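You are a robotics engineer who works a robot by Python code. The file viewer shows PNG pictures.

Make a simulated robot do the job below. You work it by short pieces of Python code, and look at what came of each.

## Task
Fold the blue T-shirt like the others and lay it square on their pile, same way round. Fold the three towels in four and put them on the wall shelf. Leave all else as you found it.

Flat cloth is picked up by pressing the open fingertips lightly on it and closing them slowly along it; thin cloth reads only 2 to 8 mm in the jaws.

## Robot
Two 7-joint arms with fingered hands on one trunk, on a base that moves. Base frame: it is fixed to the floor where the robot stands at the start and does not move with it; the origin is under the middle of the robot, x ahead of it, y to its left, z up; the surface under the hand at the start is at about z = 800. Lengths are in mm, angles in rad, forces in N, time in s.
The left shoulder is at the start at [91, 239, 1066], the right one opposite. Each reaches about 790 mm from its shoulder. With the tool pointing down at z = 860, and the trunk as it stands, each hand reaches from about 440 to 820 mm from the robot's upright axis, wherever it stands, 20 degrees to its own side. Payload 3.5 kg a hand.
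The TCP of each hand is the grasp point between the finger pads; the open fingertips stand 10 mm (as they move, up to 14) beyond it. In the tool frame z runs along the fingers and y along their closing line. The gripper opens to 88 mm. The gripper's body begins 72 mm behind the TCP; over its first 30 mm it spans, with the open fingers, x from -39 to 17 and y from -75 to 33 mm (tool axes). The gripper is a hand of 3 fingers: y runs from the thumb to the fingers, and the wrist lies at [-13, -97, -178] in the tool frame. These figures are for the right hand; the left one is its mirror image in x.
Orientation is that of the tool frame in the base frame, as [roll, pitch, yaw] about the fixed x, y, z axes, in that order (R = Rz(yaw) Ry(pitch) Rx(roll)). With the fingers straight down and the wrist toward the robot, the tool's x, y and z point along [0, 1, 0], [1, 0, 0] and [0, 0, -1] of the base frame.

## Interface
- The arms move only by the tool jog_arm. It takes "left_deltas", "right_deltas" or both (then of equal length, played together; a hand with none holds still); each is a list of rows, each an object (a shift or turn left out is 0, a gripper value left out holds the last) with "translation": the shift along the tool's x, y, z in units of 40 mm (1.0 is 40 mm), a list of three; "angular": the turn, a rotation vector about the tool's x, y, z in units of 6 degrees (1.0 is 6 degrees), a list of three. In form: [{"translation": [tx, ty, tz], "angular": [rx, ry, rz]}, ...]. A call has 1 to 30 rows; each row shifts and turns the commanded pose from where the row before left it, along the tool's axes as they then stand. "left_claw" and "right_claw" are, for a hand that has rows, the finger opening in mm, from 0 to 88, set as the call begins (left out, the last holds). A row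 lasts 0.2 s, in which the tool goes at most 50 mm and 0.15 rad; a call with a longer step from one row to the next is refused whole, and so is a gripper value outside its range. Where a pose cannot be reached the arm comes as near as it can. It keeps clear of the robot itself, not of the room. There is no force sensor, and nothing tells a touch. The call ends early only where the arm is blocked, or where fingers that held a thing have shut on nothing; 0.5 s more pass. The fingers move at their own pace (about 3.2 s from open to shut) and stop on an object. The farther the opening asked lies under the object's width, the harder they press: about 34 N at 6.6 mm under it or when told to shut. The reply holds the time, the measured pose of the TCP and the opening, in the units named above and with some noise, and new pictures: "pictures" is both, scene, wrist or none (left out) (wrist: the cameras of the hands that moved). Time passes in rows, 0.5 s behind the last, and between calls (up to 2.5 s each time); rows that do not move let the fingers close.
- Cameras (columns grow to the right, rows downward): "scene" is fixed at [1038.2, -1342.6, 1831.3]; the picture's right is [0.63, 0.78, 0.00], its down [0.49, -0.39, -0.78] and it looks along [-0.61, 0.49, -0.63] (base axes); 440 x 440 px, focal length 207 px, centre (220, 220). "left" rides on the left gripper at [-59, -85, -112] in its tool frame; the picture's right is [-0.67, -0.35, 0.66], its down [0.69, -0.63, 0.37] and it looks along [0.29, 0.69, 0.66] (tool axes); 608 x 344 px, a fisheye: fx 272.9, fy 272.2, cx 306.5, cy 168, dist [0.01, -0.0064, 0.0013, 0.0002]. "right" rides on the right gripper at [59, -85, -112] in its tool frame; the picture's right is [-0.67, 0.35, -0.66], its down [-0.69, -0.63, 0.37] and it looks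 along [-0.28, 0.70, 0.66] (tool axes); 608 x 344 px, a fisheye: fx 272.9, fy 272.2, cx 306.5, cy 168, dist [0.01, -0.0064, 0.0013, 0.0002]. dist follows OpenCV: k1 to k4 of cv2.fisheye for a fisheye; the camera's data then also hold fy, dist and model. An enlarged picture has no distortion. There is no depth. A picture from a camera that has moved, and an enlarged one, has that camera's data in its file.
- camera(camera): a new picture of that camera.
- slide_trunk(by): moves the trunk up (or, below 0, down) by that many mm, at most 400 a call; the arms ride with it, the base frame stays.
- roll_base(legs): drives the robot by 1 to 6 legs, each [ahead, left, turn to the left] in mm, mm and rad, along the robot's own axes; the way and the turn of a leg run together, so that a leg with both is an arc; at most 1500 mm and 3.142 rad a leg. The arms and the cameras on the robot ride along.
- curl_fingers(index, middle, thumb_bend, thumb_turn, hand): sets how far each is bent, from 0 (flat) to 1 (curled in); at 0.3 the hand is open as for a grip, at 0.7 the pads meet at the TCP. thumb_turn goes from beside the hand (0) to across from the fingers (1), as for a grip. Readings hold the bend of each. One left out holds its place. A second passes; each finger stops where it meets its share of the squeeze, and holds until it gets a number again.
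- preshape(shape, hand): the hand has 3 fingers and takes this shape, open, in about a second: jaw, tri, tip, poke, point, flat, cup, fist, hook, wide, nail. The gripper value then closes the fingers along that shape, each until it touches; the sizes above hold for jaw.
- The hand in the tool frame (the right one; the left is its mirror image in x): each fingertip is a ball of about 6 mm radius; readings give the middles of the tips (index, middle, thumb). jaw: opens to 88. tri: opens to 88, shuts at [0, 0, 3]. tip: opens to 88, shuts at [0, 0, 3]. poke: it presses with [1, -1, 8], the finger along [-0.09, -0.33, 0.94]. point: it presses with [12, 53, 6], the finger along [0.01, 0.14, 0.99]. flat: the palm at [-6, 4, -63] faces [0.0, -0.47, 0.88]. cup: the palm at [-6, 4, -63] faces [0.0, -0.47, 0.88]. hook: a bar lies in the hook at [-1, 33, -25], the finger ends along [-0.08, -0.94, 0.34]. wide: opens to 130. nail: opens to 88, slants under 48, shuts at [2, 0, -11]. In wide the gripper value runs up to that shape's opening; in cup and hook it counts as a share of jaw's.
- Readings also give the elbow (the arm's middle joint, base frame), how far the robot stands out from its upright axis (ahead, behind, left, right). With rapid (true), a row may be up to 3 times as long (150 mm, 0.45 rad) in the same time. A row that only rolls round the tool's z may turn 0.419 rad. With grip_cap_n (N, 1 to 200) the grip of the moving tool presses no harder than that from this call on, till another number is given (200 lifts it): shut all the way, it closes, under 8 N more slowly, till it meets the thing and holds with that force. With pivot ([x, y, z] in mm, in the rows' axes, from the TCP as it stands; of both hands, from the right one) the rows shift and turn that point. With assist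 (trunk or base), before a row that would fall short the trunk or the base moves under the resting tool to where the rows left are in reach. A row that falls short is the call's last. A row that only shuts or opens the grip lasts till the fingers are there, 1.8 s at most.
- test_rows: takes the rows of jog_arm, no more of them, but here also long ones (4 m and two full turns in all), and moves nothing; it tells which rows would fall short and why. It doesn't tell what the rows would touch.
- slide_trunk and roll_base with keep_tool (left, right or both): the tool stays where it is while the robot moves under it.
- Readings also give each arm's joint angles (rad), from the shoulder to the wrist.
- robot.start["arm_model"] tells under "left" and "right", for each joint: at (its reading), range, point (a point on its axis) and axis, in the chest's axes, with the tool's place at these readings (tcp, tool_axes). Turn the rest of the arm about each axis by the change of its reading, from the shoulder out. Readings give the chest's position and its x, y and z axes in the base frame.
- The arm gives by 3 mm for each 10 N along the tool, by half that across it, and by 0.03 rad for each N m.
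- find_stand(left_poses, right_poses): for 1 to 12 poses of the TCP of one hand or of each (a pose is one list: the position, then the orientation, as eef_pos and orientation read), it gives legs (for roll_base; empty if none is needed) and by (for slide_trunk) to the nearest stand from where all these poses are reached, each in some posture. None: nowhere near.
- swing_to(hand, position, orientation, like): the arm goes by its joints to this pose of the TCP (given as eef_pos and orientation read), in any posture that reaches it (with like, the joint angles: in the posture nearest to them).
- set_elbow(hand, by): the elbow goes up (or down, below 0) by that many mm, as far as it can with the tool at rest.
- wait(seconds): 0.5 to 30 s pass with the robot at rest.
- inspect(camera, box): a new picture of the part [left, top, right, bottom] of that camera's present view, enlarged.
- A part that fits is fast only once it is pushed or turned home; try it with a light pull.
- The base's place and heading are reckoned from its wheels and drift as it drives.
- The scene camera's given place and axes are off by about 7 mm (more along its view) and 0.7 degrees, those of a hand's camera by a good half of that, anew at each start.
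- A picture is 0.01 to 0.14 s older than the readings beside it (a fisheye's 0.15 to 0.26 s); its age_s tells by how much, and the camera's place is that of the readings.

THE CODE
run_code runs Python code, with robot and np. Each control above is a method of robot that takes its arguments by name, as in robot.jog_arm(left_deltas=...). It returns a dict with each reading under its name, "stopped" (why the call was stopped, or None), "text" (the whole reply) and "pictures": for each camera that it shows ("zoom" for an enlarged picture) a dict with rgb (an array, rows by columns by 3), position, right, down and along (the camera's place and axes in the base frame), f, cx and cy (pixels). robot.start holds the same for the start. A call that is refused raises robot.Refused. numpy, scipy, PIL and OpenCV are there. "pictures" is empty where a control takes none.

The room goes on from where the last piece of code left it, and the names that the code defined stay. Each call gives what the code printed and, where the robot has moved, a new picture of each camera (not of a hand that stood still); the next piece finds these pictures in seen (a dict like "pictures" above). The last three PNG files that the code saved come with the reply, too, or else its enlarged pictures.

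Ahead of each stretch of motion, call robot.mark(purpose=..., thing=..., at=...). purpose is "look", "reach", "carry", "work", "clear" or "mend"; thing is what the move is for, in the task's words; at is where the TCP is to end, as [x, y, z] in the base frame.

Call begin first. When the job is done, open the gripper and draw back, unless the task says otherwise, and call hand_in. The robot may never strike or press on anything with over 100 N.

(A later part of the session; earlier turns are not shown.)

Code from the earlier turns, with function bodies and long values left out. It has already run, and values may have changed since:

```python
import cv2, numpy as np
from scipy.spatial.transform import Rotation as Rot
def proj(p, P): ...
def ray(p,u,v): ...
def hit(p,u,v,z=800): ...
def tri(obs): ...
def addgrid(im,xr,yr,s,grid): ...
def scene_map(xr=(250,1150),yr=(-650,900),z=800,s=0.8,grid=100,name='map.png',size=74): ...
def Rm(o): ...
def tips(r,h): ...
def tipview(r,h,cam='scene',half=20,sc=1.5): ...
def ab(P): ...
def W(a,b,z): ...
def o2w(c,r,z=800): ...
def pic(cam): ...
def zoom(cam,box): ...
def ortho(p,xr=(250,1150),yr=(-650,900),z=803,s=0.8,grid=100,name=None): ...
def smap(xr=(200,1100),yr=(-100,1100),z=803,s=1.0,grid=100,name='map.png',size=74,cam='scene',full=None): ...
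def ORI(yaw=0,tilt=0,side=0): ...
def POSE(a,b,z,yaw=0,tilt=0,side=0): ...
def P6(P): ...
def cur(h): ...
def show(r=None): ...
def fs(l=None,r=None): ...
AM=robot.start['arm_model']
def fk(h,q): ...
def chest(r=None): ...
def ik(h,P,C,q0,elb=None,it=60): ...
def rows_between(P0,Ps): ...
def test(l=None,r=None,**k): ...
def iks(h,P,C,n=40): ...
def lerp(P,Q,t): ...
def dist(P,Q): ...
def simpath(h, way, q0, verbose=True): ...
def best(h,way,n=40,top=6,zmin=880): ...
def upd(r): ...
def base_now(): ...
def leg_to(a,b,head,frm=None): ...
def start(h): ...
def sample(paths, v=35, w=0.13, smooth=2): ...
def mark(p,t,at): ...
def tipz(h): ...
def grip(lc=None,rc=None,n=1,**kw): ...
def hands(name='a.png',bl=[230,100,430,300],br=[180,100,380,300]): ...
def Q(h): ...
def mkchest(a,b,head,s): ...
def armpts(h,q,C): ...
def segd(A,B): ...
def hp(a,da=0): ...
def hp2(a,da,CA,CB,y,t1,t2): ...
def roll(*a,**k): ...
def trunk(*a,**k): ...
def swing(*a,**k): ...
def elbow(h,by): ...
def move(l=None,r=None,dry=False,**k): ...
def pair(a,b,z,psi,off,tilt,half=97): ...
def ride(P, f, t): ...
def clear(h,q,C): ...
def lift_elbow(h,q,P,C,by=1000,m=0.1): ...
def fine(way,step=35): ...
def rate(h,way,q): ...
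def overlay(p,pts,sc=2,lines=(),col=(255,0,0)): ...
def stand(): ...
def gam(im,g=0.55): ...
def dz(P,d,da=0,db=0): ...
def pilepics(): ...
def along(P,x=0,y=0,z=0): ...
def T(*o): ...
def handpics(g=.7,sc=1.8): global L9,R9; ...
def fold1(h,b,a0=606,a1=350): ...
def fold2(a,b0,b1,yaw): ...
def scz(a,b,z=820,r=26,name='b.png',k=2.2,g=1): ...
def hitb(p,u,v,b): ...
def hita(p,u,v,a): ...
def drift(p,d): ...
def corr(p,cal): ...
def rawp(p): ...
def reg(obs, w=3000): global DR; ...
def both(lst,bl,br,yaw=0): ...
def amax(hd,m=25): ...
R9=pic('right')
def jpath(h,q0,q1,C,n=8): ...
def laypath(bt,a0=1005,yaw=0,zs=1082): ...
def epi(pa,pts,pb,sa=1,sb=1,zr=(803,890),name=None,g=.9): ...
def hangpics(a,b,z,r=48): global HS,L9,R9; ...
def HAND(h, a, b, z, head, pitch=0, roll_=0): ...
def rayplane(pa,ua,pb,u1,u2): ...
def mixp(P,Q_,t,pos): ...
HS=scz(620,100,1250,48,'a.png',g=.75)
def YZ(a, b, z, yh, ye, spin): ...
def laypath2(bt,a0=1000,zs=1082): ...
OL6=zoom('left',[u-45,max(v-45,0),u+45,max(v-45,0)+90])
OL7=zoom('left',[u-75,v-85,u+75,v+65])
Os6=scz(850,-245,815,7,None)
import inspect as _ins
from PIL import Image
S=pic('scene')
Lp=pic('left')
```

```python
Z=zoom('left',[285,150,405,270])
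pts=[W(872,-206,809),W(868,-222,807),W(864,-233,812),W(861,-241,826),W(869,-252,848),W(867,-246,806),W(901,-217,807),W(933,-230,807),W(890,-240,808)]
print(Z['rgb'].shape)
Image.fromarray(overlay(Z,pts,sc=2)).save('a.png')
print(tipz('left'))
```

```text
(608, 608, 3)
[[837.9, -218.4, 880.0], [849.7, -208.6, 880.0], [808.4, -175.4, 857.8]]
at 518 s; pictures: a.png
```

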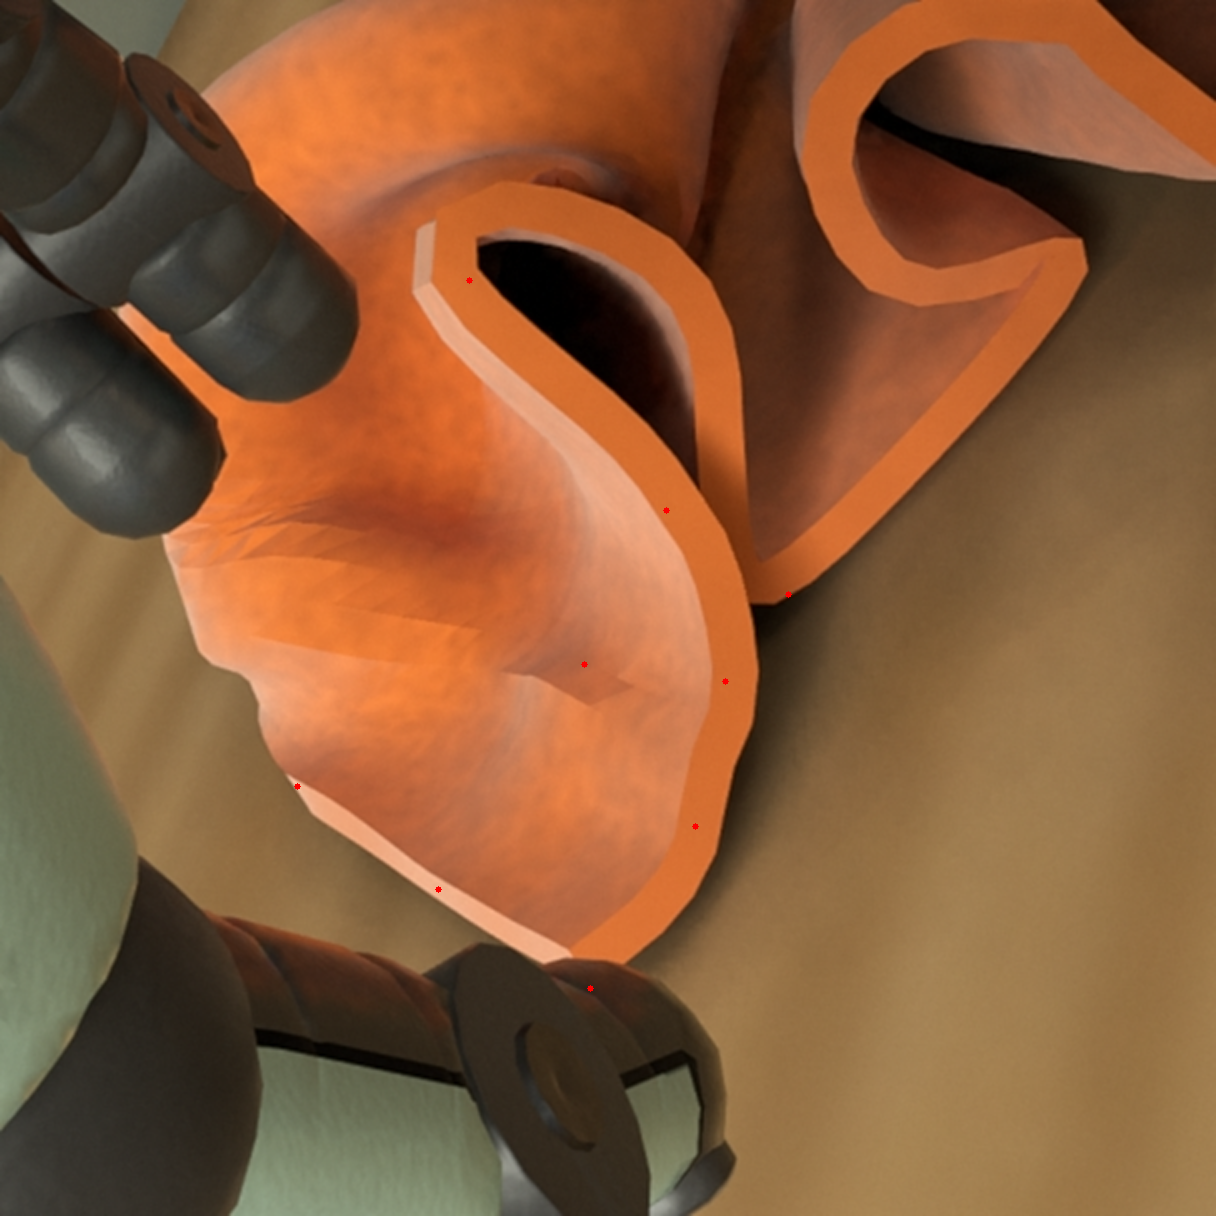

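```python
for uv in [(1085,250),(770,600)]:
    print(ab(hit(Z,uv[0]/2,uv[1]/2,805)).round())
for uv in [(850,338),(880,295),(950,225)]:
    print(ab(hit(Lp,uv[0]/2,uv[1]/2,806)).round())
way=[POSE(850,-218,856,-24,25),POSE(868,-234,834,-8,25),POSE(870,-236,824,-7,25),POSE(881,-237,815,-7,25)]
simpath('left',[(start('left'),chest())]+[(P,chest()) for P in way],Q('left'))
move(way,dry=True)
print(AM['left']['range'])
```

```text
[ 844. -280.  805.]
[ 870. -246.  805.]
[ 814. -277.  806.]
[ 801. -296.  806.]
[ 768. -322.  806.]
  left [ 825. -195.  872.] q [-0.24  0.73  0.66  1.35  1.38 -0.67 -0.34] elb [ 484.   81. 1013.] margin 0.91 err 0.1
  left [ 850. -218.  856.] q [ 0.07  0.47  0.83  1.37  0.41 -0.75  0.3 ] elb [448. -14. 961.] margin 0.87 err 0.1
  left [ 868. -234.  834.] q [ 0.34  0.36  1.02  1.2  -0.19 -0.69  0.54] elb [ 438. -101.  962.] margin 0.76 err 0.1
  left [ 870. -236.  824.] q [ 0.36  0.36  1.04  1.14 -0.26 -0.65  0.58] elb [ 440. -107.  964.] margin 0.76 err 0.0
  left [ 881. -237.  815.] q [ 0.38  0.4   1.04  1.04 -0.31 -0.58  0.6 ] elb [ 452. -110.  972.] margin 0.80 err 0.0
7 rows: every row is in reach
[[-1.15192, 2.96706], [-0.40143, 2.56563], [-2.56563, 2.56563], [0.03491, 2.51327], [-2.86234, 2.86234], [-2.86234, 2.86234], [-3.00197, 3.00197]]
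at 518 s; pictures: scene
```

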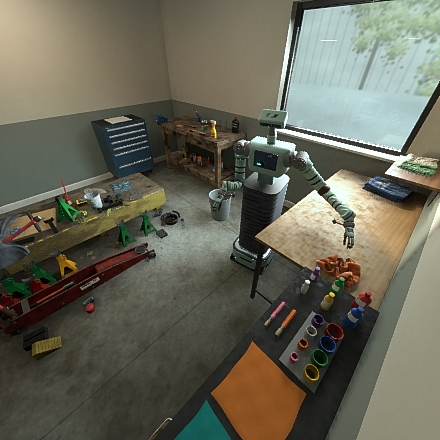

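```python
mark('reach','orange towel',way[3])
move([way[0],POSE(866,-233,836,-9,25),POSE(868,-235,826,-8,25)],v=[18,14,8],lc=40)
show(); print(tipz('left'))
Lq=pic('left'); Z2=zoom('left',[250,130,410,290])
Image.fromarray(overlay(Z2,pts,sc=1.6)).save('a.png')
z2=scz(860,-250,820,r=24,name='b.png')
```

```text
left tcp [ 868.3 -234.1  825.5] zdir [ 0.42 -0.06 -0.91] ydir [ 0.9  -0.13  0.42] w 40.2 elbow [ 437. -102.  961.] q [0.34, 0.35, 1.03, 1.19, -0.19, -0.67, 0.54]
right tcp [  21.5 -590.8  897.7] zdir [ 0.1  -0.37 -0.93] ydir [ 0.24 -0.89  0.38] w 42.4 elbow [-133. -193.  922.] q [0.11, -0.08, -0.11, 2.0, 0.14, -1.19, 0.44]
base [ 54. -72.] -74.9 chest [  53.  -60. 1222.] bow 3.9 trunk [-298.0, 157.0] t 520.7 stopped None
[[892.3, -242.7, 833.9], [894.4, -228.1, 834.0], [845.8, -231.0, 813.1]]
at 521 s; pictures: scene, left, a.png, b.png
```

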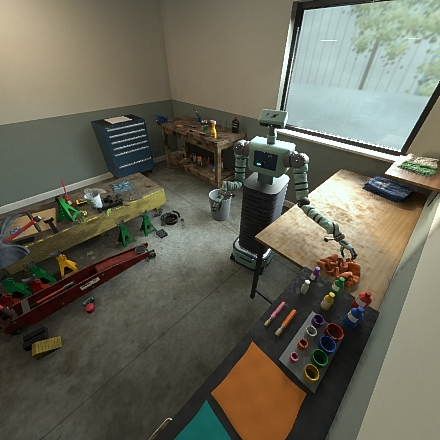

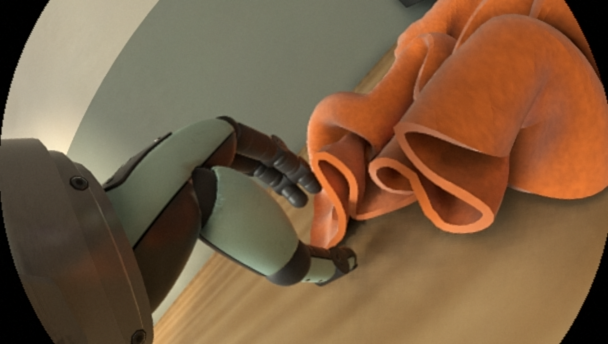

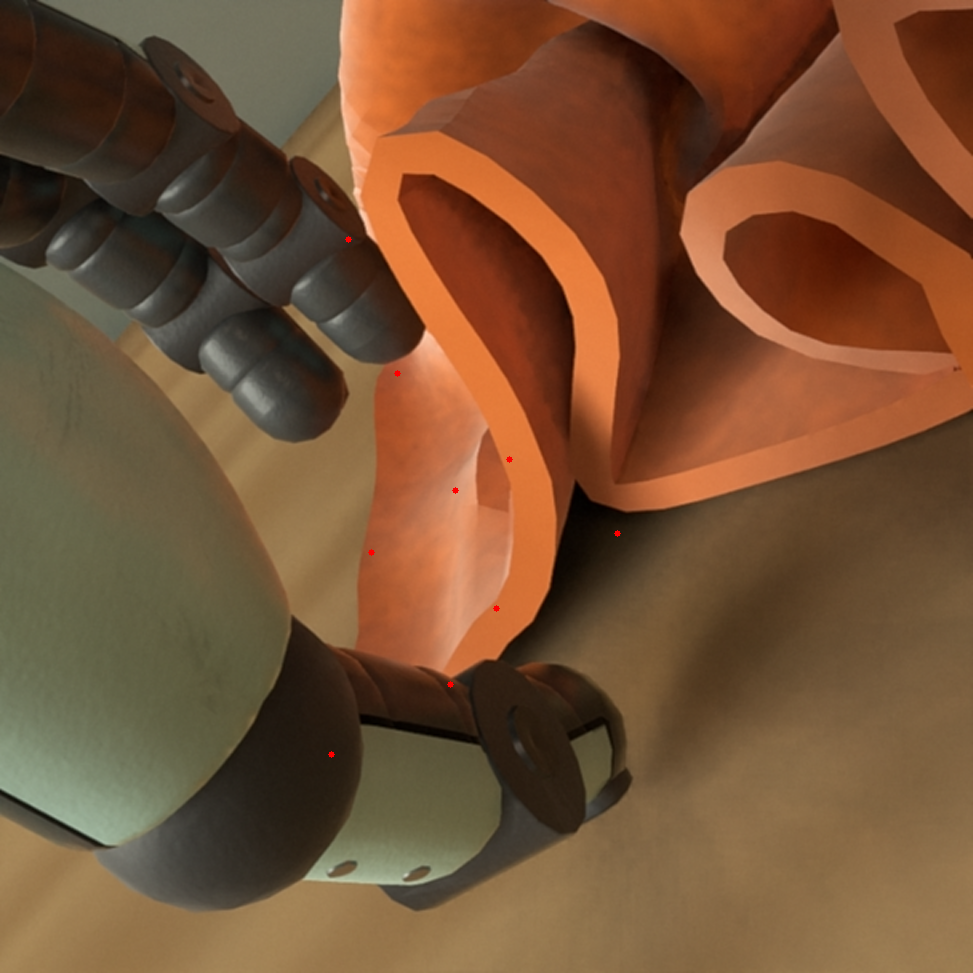

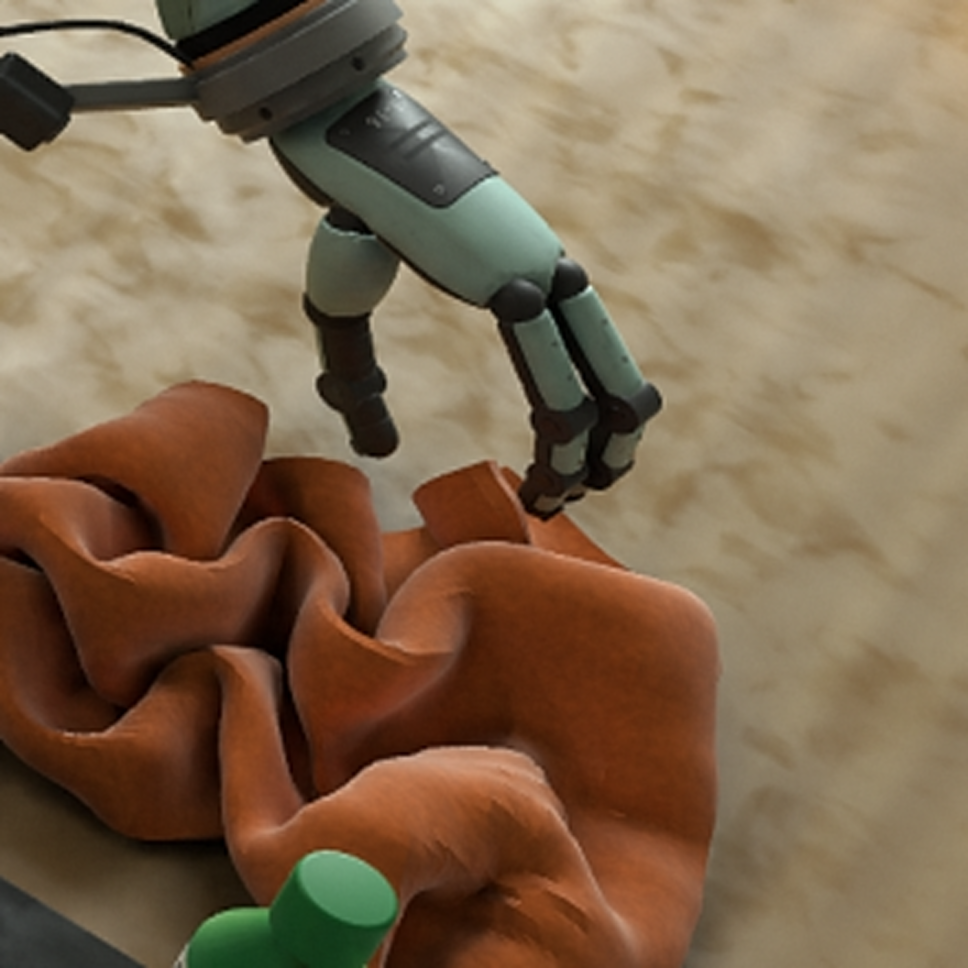

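```python
print(T((Z,478/2,242/2),(Z2,402/1.6,174/1.6)), T((Z,757/2,560/2),(Z2,615/1.6,485/1.6)))
# mid-thickness polyline of the near edge in Z2, and points in Z
pl=np.array([(385,195),(420,290),(490,385),(525,460),(535,540),(528,590),(505,625),(470,655)])/1.6
for uv in [(455,270),(520,350),(620,440),(690,520),(722,600),(732,690),(712,770),(695,850),(650,905)]:
    best=None
    for i in range(len(pl)-1):
        for t in np.linspace(0,1,20):
            q=pl[i]+(pl[i+1]-pl[i])*t
            X,e=tri([(Z,uv[0]/2,uv[1]/2),(Z2,q[0],q[1])])
            if best is None or max(e)<best[0]: best=(max(e),X,q*1.6)
    print(uv,ab(best[1]).round(),round(best[0],2),best[2].round())
```

```text
([874.0, -259.0, 846.0], 0.4) ([871.0, -249.0, 808.0], 0.1)
(455, 270) [ 876. -257.  846.] 0.0 [385. 195.]
(520, 350) [ 873. -252.  838.] 0.06 [418. 285.]
(620, 440) [ 870. -249.  827.] 0.11 [486. 380.]
(690, 520) [ 867. -246.  819.] 0.08 [526. 468.]
(722, 600) [ 866. -241.  813.] 0.05 [534. 536.]
(732, 690) [ 867. -234.  809.] 0.01 [522. 599.]
(712, 770) [ 866. -226.  809.] 0.15 [470. 655.]
(695, 850) [ 874. -223.  802.] 1.05 [470. 655.]
(650, 905) [ 883. -220.  798.] 0.41 [470. 655.]
at 521 s; pictures: none, as the robot has not moved
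```

```python
move([POSE(874,-240,821,-7,19),POSE(877,-241,817,-7,13)],v=[6,4],w=.07,lc=30)
print(tipz('left'))
Z3=zoom('left',[250,130,410,290]); Image.fromarray(cv2.resize(Z3['rgb'],None,fx=1.4,fy=1.4)).save('b.png')
move([POSE(888,-242,815,-7,15)],v=2.8,w=.05,lc=0,hold=5,grip_cap_n=20)
show(); print(tipz('left'))
Z4=zoom('left',[250,130,410,290]); Image.fromarray(cv2.resize(Z4['rgb'],None,fx=1.4,fy=1.4)).save('a.png')
```

```text
[[898.7, -246.3, 818.5], [900.2, -232.8, 818.4], [857.4, -236.8, 808.2]]
left tcp [ 888.9 -240.7  815.3] zdir [ 0.25 -0.03 -0.97] ydir [ 0.96 -0.12  0.25] w 0.0 elbow [ 480. -121.  995.] q [0.44, 0.5, 1.06, 0.95, -0.1, -0.8, 0.51]
right tcp [  21.5 -590.7  897.7] zdir [ 0.1  -0.37 -0.93] ydir [ 0.24 -0.89  0.38] w 42.4 elbow [-133. -193.  922.] q [0.11, -0.08, -0.11, 2.0, 0.14, -1.19, 0.44]
base [ 54. -72.] -74.9 chest [  54.  -60. 1222.] bow 3.9 trunk [-298.0, 157.0] t 524.0 stopped None
[[892.5, -248.2, 812.2], [893.3, -235.4, 812.3], [886.3, -241.0, 811.0]]
at 524 s; pictures: scene, left, b.png, a.png
```

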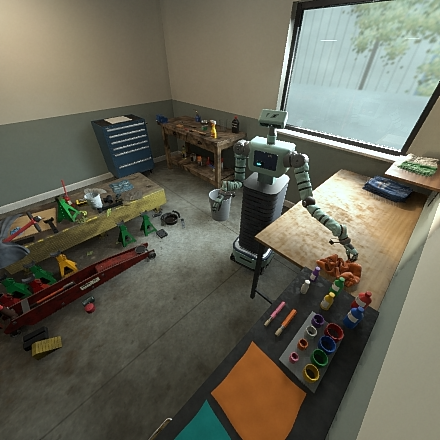

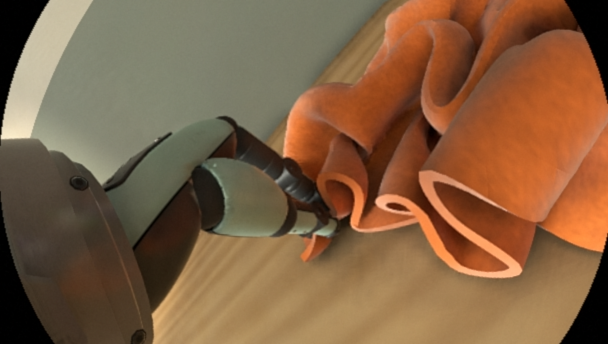

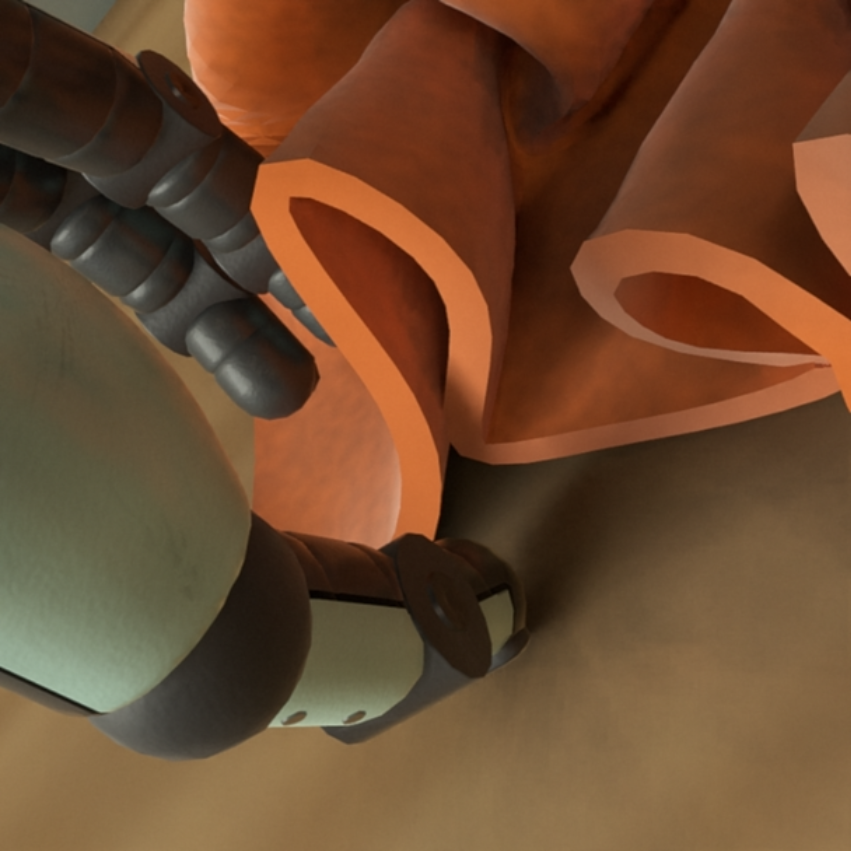

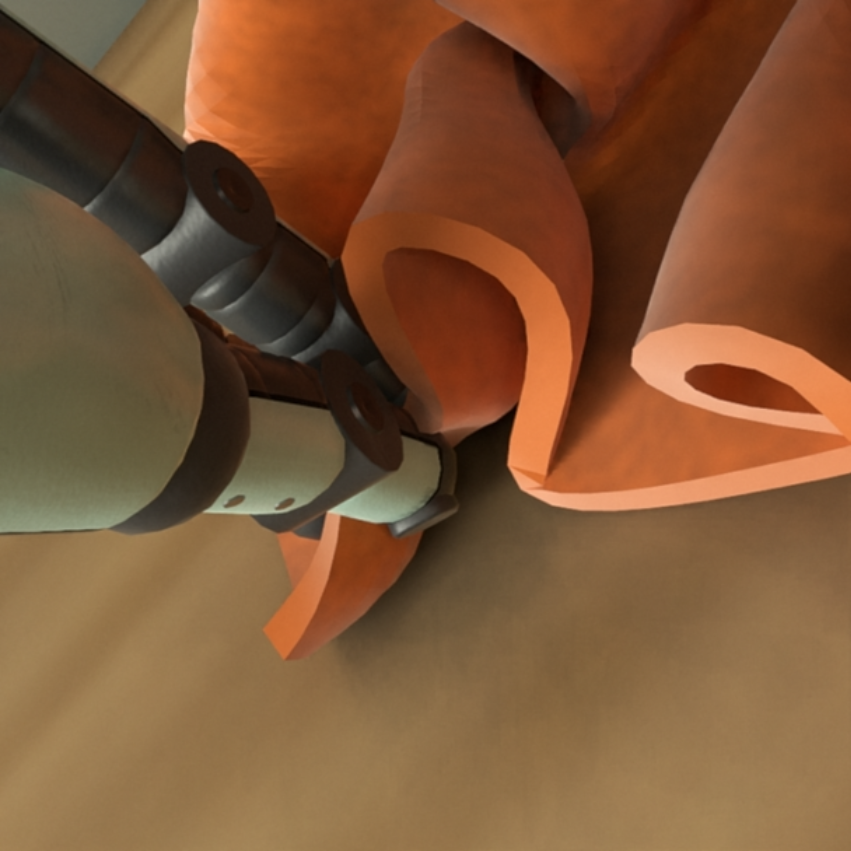

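```python
st0=stand(); print(st0)
HL=YZ(595,215,1480,115,40,-62); RP=HAND('right',545,15,1085,58,8)
HL0=ride(HL,(35,93,0),st0); RP0=ride(RP,(35,93,0),st0)
for P in (HL0,RP0): print(ab(P[0]).round(),ab(P[1].T).round(2))
```

```text
(np.float64(53.61993306966684), np.float64(-72.30728025312837), np.float64(-74.91223119521187))
[ 317. -581. 1480.] [[ 0.13  0.72 -0.68]
 [ 0.59  0.49  0.64]
 [ 0.8  -0.48 -0.36]]
[ 111. -585. 1085.] [[ 0.13 -0.04  0.99]
 [-0.29 -0.96  0.  ]
 [ 0.95 -0.29 -0.14]]
at 524 s; pictures: none, as the robot has not moved
```

```python
lw=[POSE(880,-236,855,-7,17),POSE(835,-228,985,-10,28),POSE(730,-255,1190,-16,42)]
lw+= [mixp(lw[-1],HL0,.45,(570,-370,1370)),HL0]
rw=[start('right')]*2+[lerp(start('right'),RP0,.33),lerp(start('right'),RP0,.67),RP0]
simpath('left',[(start('left'),chest())]+[(P,chest()) for P in lw],Q('left'))
simpath('right',[(start('right'),chest())]+[(P,chest()) for P in rw],Q('right'))
if move(lw,rw,dry=True):
    mark('carry','orange towel',HL0)
    move(lw[:2],v=[10,22])
    show()
    Z4=zoom('left',[250,130,410,290]); Image.fromarray(cv2.resize(Z4['rgb'],None,fx=1.4,fy=1.4)).save('a.png')
    z2=scz(840,-250,920,r=40,name='b.png')
```

```text
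left [ 888. -242.  815.] q [ 0.45  0.51  1.05  0.92 -0.13 -0.78  0.52] elb [ 481. -121.  996.] margin 0.89 err 0.2
  left [ 880. -236.  855.] q [ 0.43  0.44  1.07  1.16 -0.05 -0.93  0.49] elb [ 464. -119.  983.] margin 0.84 err 0.0
  left [ 835. -228.  985.] q [ 0.39  0.3   1.07  1.75  0.11 -1.21  0.41] elb [ 427. -120.  960.] margin 0.70 err 0.0
  left [ 730. -255. 1190.] q [ 0.65  0.29  0.95  2.29  0.22 -1.74  0.36] elb [ 428. -197.  997.] margin 0.22 err 0.0
  left [ 570. -370. 1370.] q [ 1.19  0.12  0.37  2.2  -0.47 -1.93  0.78] elb [ 354. -326. 1117.] margin 0.16 err 0.0
  left [ 317. -581. 1480.] q [ 1.84 -0.23  0.29  0.85 -1.05 -2.09  2.14] elb [ 197. -340. 1276.] margin 0.17 err 0.2
  right [  22. -591.  898.] q [ 0.12 -0.08 -0.11  1.99  0.14 -1.18  0.44] elb [-132. -194.  922.] margin 0.33 err 0.0
  right [  22. -591.  898.] q [ 0.12 -0.08 -0.11  1.99  0.14 -1.18  0.44] elb [-132. -194.  922.] margin 0.33 err 0.0
  right [  22. -591.  898.] q [ 0.12 -0.08 -0.11  1.99  0.14 -1.18  0.44] elb [-132. -194.  922.] margin 0.33 err 0.0
  right [  51. -589.  960.] q [ 0.17 -0.2   0.04  2.08  0.43 -1.28  0.6 ] elb [ -95. -198.  930.] margin 0.20 err 0.0
  right [  82. -587. 1023.] q [ 0.22 -0.35  0.15  2.13  0.61 -1.29  0.82] elb [ -53. -198.  944.] margin 0.05 err 0.5
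  right [ 111. -585. 1085.] q [ 0.23 -0.37  0.09  2.14  0.62 -1.11  1.18] elb [ -45. -196.  947.] margin 0.03 err 0.1
30 rows: every row is in reach
left tcp [ 835.  -227.5  985.1] zdir [ 0.46 -0.08 -0.88] ydir [ 0.87 -0.15  0.47] w 0.0 elbow [ 427. -120.  960.] q [0.39, 0.3, 1.07, 1.76, 0.12, -1.22, 0.4]
right tcp [  21.3 -590.8  897.7] zdir [ 0.1  -0.37 -0.93] ydir [ 0.24 -0.89  0.38] w 42.4 elbow [-133. -193.  922.] q [0.11, -0.08, -0.11, 2.0, 0.14, -1.19, 0.44]
base [ 54. -72.] -74.9 chest [  53.  -60. 1222.] bow 3.9 trunk [-298.0, 157.0] t 526.6 stopped None
at 527 s; pictures: scene, left, a.png, b.png
```

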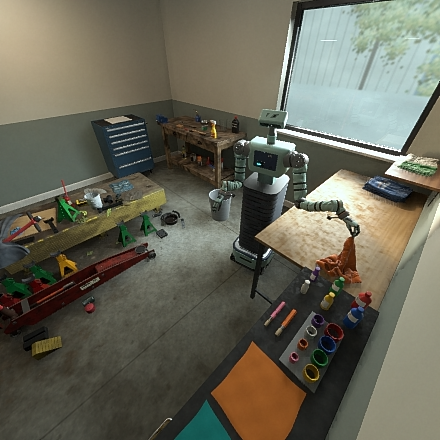

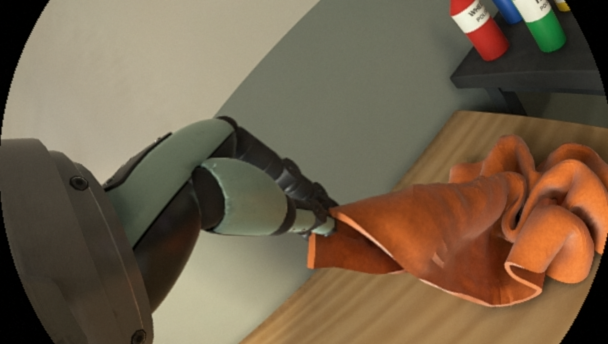

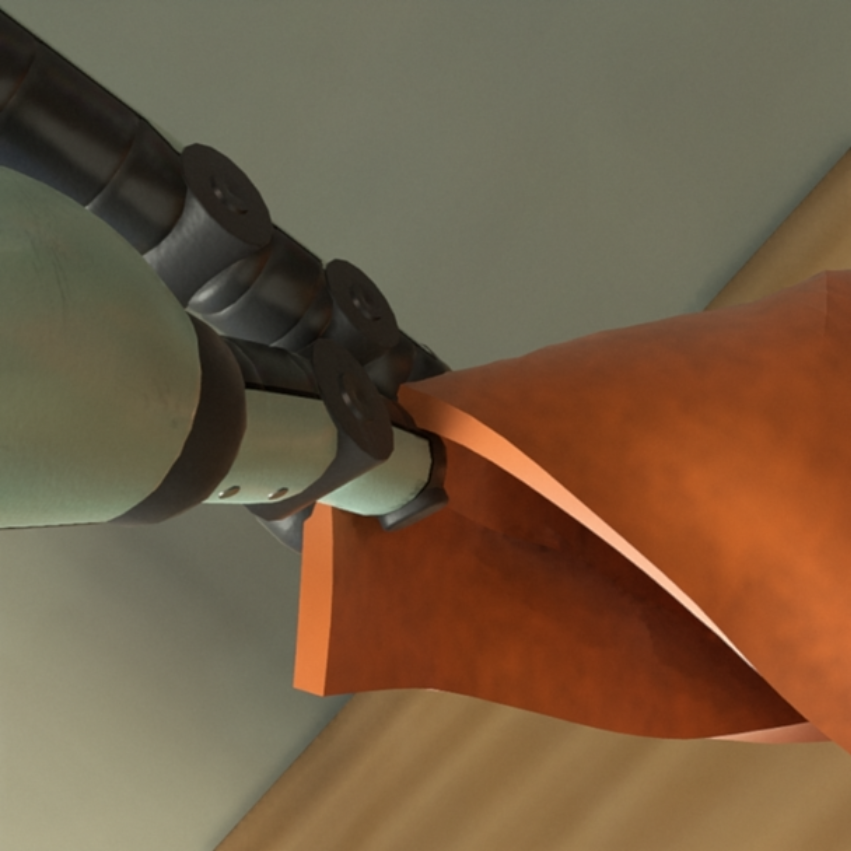

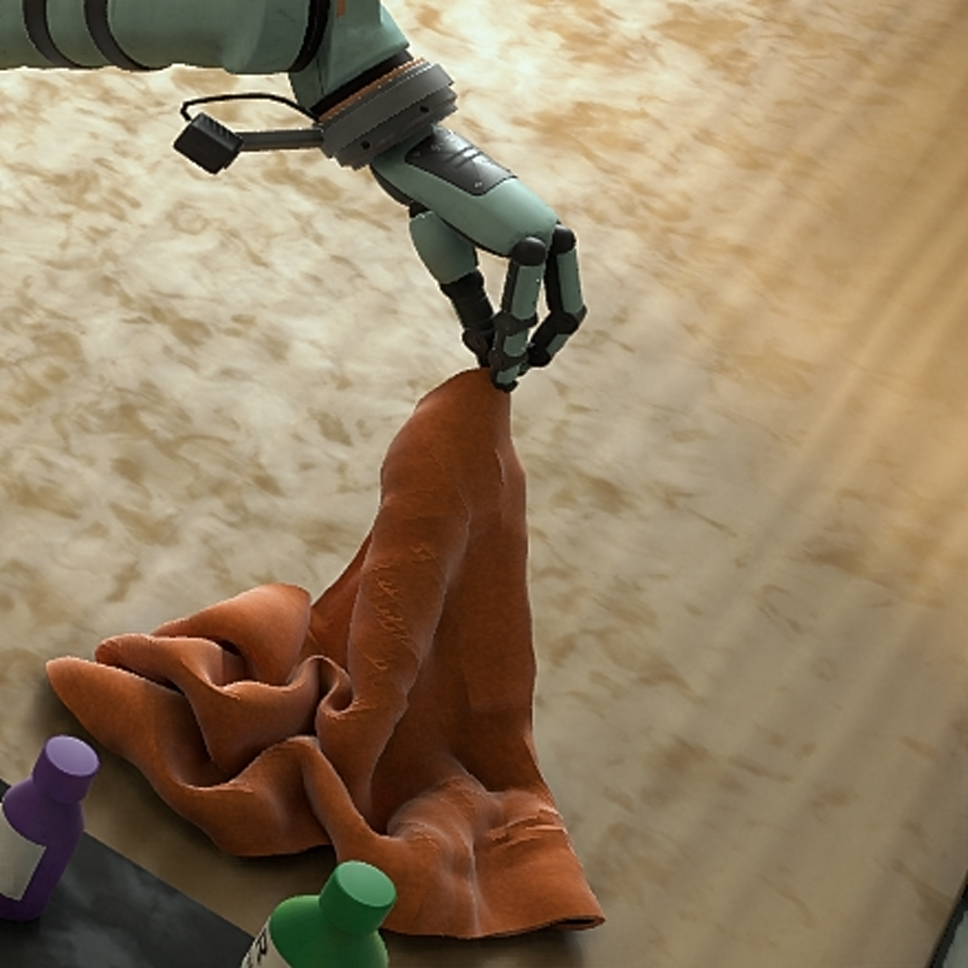

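```python
move(lw[2:],rw[2:],v=[34,34,32],w=.14)
show()
z2=scz(317,-581,1250,r=60,name='b.png',g=.8); handpics(.8)
```

```text
left tcp [ 314.9 -581.1 1478.7] zdir [ 0.8  -0.49 -0.36] ydir [0.59 0.49 0.65] w 0.0 elbow [ 237. -351. 1281.] q [1.8, -0.05, -0.13, 0.9, -0.46, -2.4, 2.31]
right tcp [ 109.1 -586.3 1084.4] zdir [ 0.95 -0.28 -0.14] ydir [-0.29 -0.96 -0.  ] w 42.4 elbow [-188. -261.  935.] q [0.27, 0.18, -0.24, 2.15, 0.39, -0.96, 1.87]
base [ 54. -72.] -74.9 chest [  51.  -62. 1223.] bow 4.0 trunk [-298.0, 157.0] t 533.1 stopped None
at 534 s; pictures: scene, right, left, b.png, c.png
```

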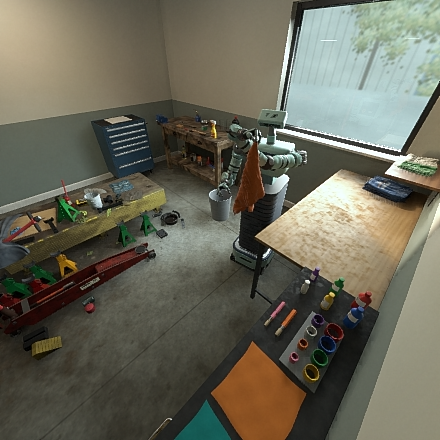

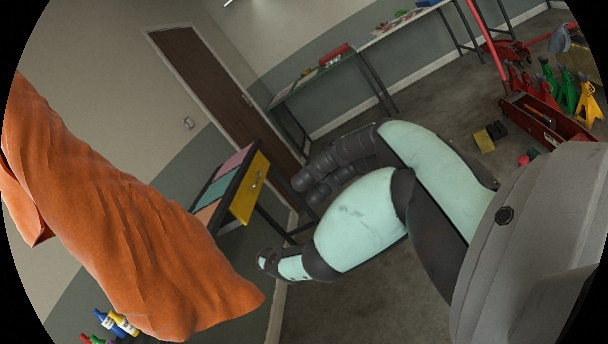

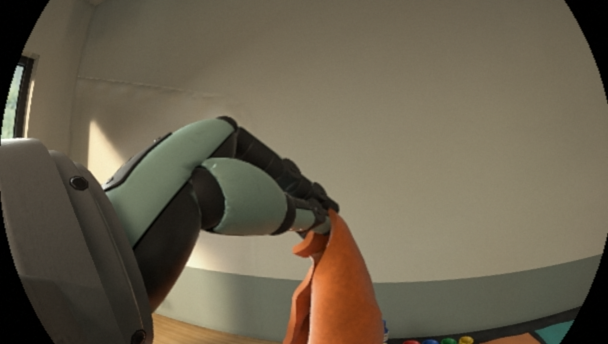

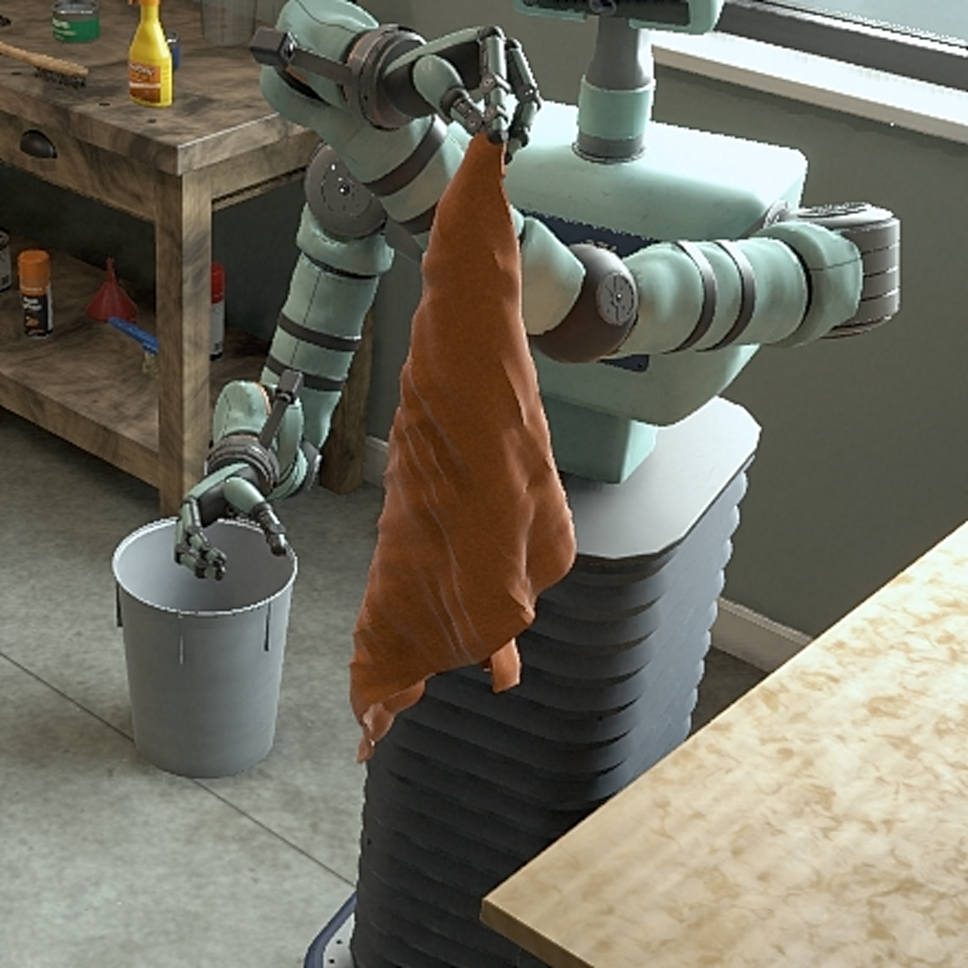

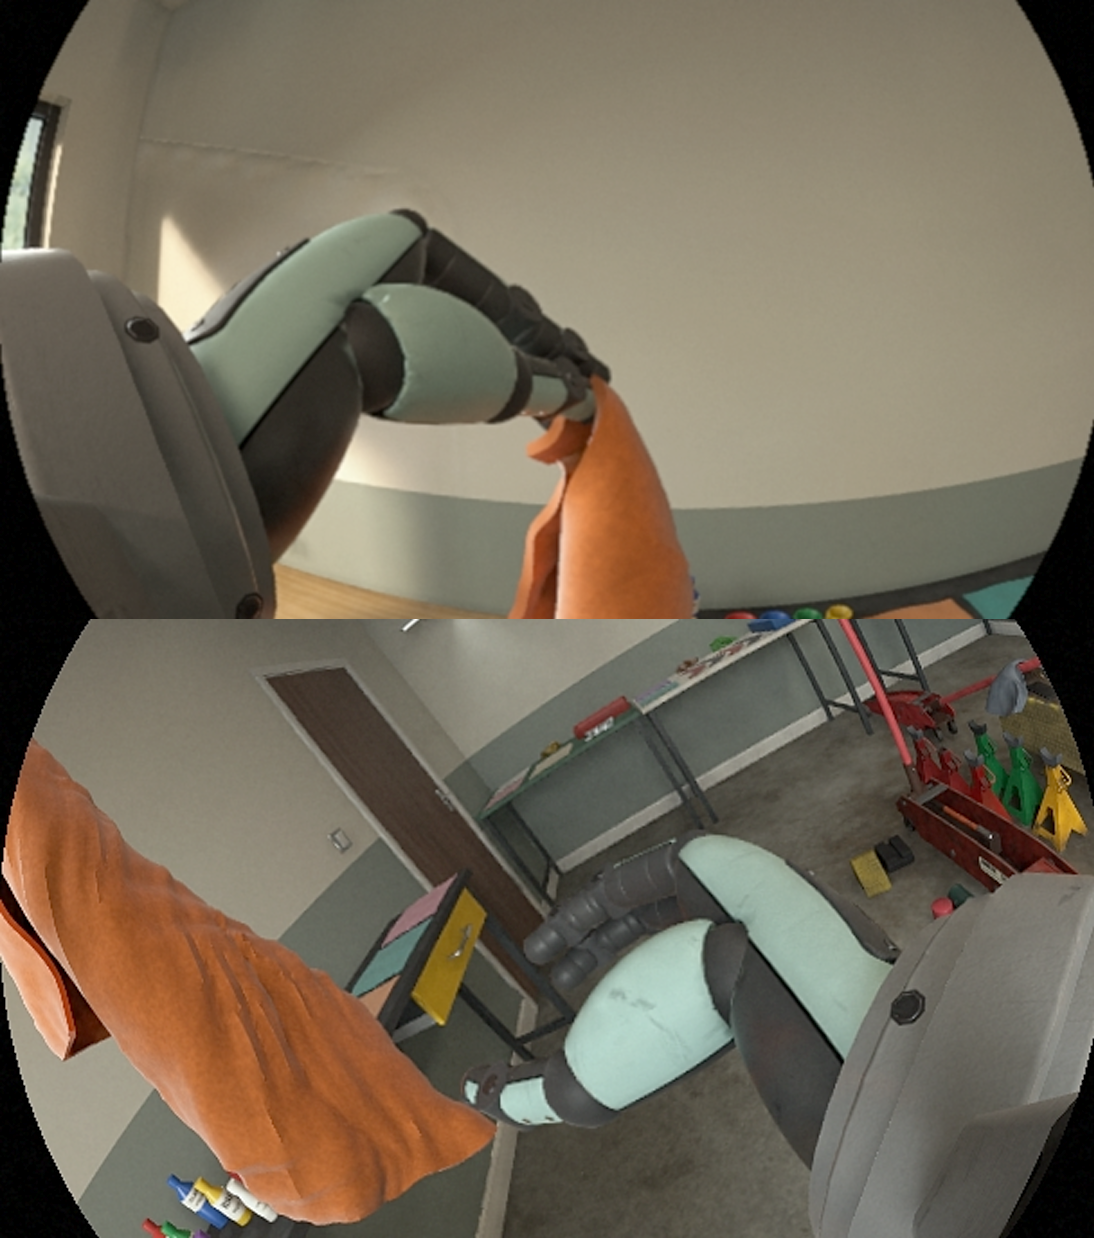

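```python
HA=scz(317,-581,1200,r=50,name='a.png',g=.8); RA=pic('right'); stA=stand()
print([(h,round(amax(h))) for h in range(-75,1,15)])
mark('carry','orange towel',HL)
roll((10,-10,-42),(35,93,0))
show()
hangpics(595,215,1230,r=48)
```

```text
[(-75, 67), (-60, 32), (-45, 13), (-30, 13), (-15, 30), (0, 63)]
left tcp [ 599.2  213.1 1478.1] zdir [ 0.67  0.65 -0.36] ydir [-0.32  0.69  0.65] w 0.0 elbow [ 357.  197. 1282.] q [1.8, -0.06, -0.13, 0.89, -0.47, -2.41, 2.31]
right tcp [ 549.5   12.4 1084.5] zdir [ 0.53  0.84 -0.14] ydir [ 0.85 -0.53 -0.  ] w 42.4 elbow [ 157. -188.  935.] q [0.27, 0.18, -0.24, 2.15, 0.39, -0.96, 1.87]
base [38. 98.] -0.1 chest [  29.   95. 1223.] bow 4.0 trunk [-298.0, 156.0] t 541.6 stopped None
at 543 s; pictures: scene, right, left, a.png, b.png, c.png
```

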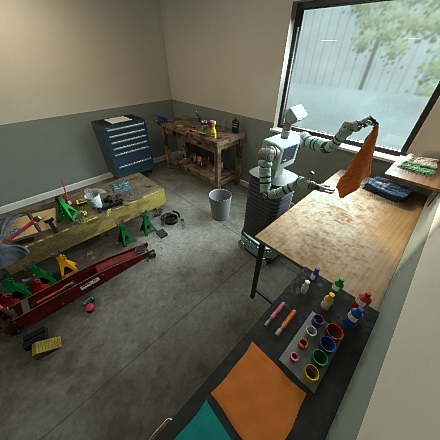

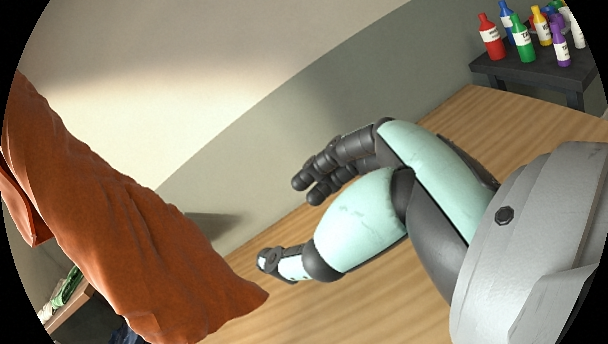

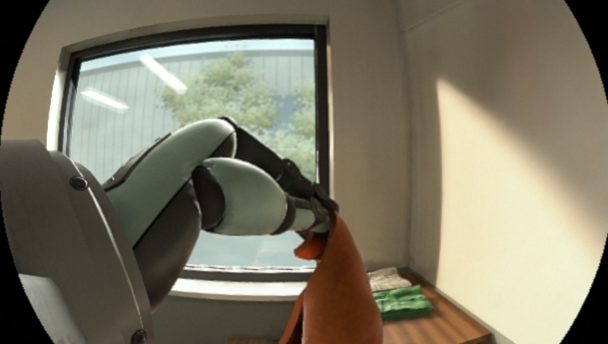

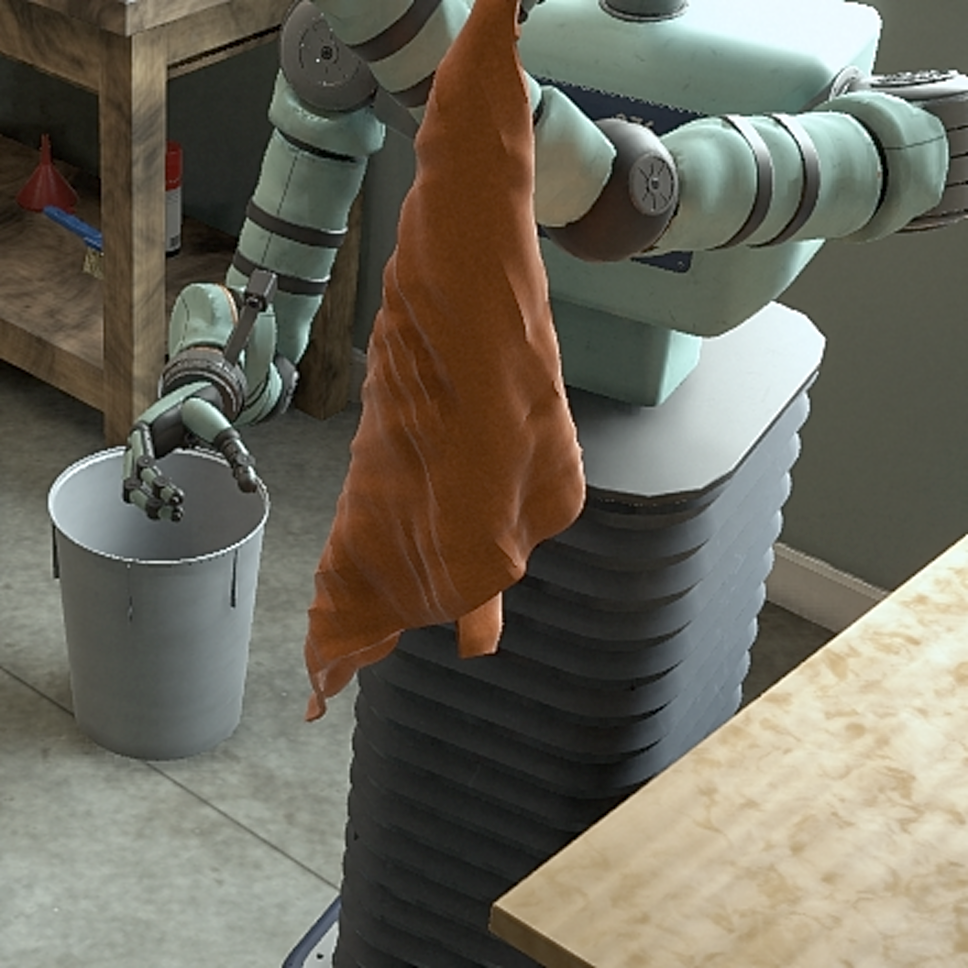

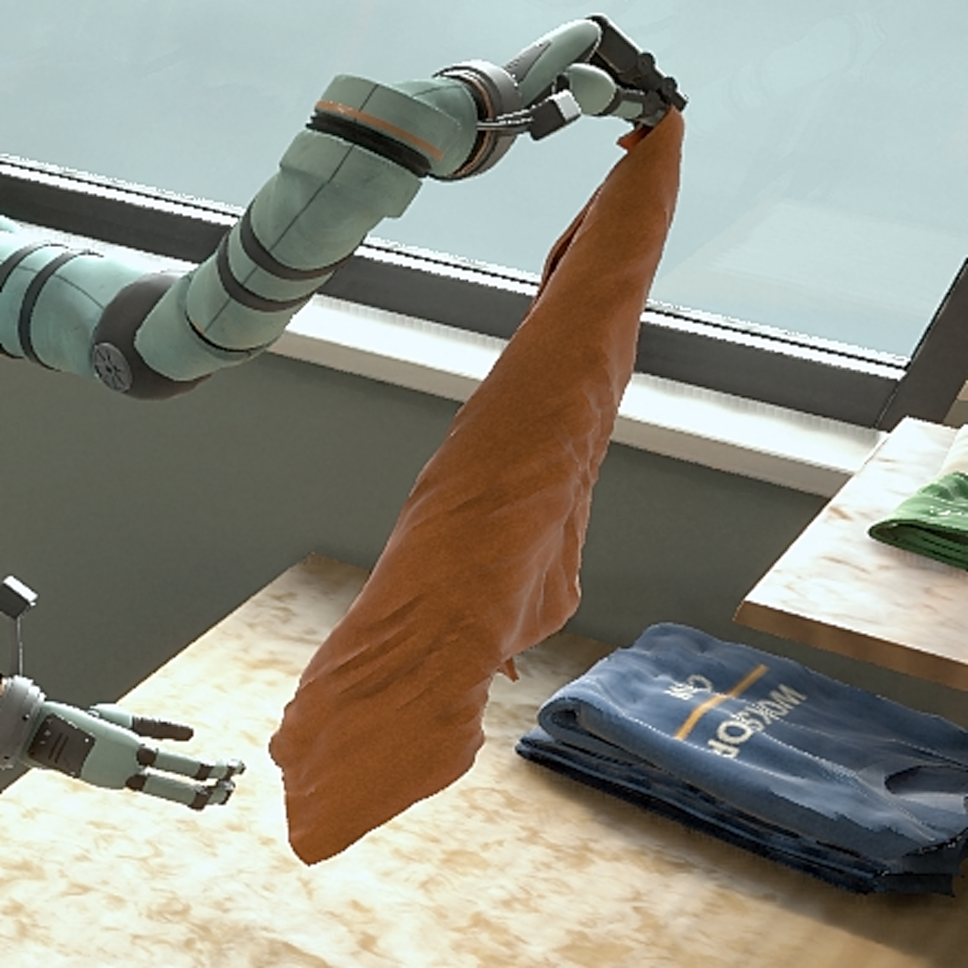

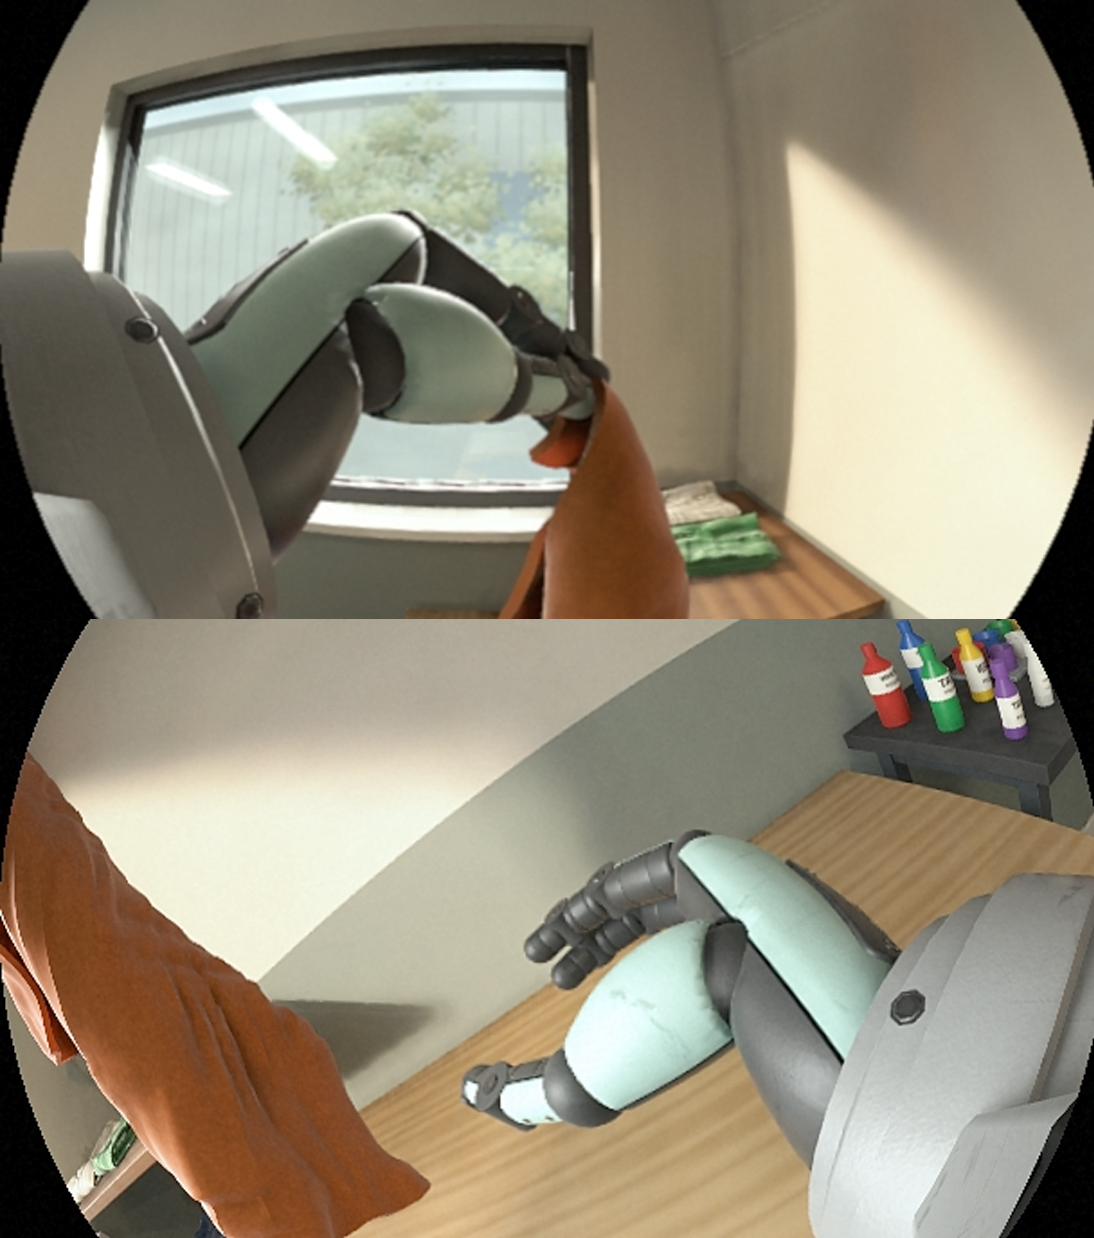

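```python
def ridecam(p,f,t):
    Rz=Rot.from_euler('z',np.radians(t[2]-f[2])).as_matrix(); q=dict(p)
    q['position']=W(t[0],t[1],0)+Rz@(np.asarray(p['position'])-W(f[0],f[1],0))
    for k in ('right','down','along'): q[k]=Rz@np.asarray(p[k])
    return q
HA2=ridecam(HA,stA,stand()); RA2=ridecam(RA,stA,stand())
k=2.2
print('low',T((HS,310/k,865/k),(HA2,312/k,720/k)),T((HS,310/k,865/k),(R9,430/1.8,(1187-619)/1.8)))
print('hidden',T((HS,517/k,680/k),(HA2,462/k,657/k)),T((HS,517/k,680/k),(HA2,497/k,652/k)))
print('short?',T((HS,580/k,605/k),(HA2,583/k,505/k)))
hangpics(595,215,1130,r=30)
RZ=zoom('right',[0,60,284,344]); Image.fromarray(gam(cv2.resize(RZ['rgb'],None,fx=1.6,fy=1.6),.75)).save('a.png')
```

```text
low ([605.0, 115.0, 979.0], 4.3) ([605.0, 156.0, 969.0], 14.9)
hidden ([654.0, 232.0, 1109.0], 5.7) ([647.0, 248.0, 1107.0], 12.5)
short? ([644.0, 273.0, 1187.0], 40.9)
at 547 s; pictures: b.png, c.png, a.png
```

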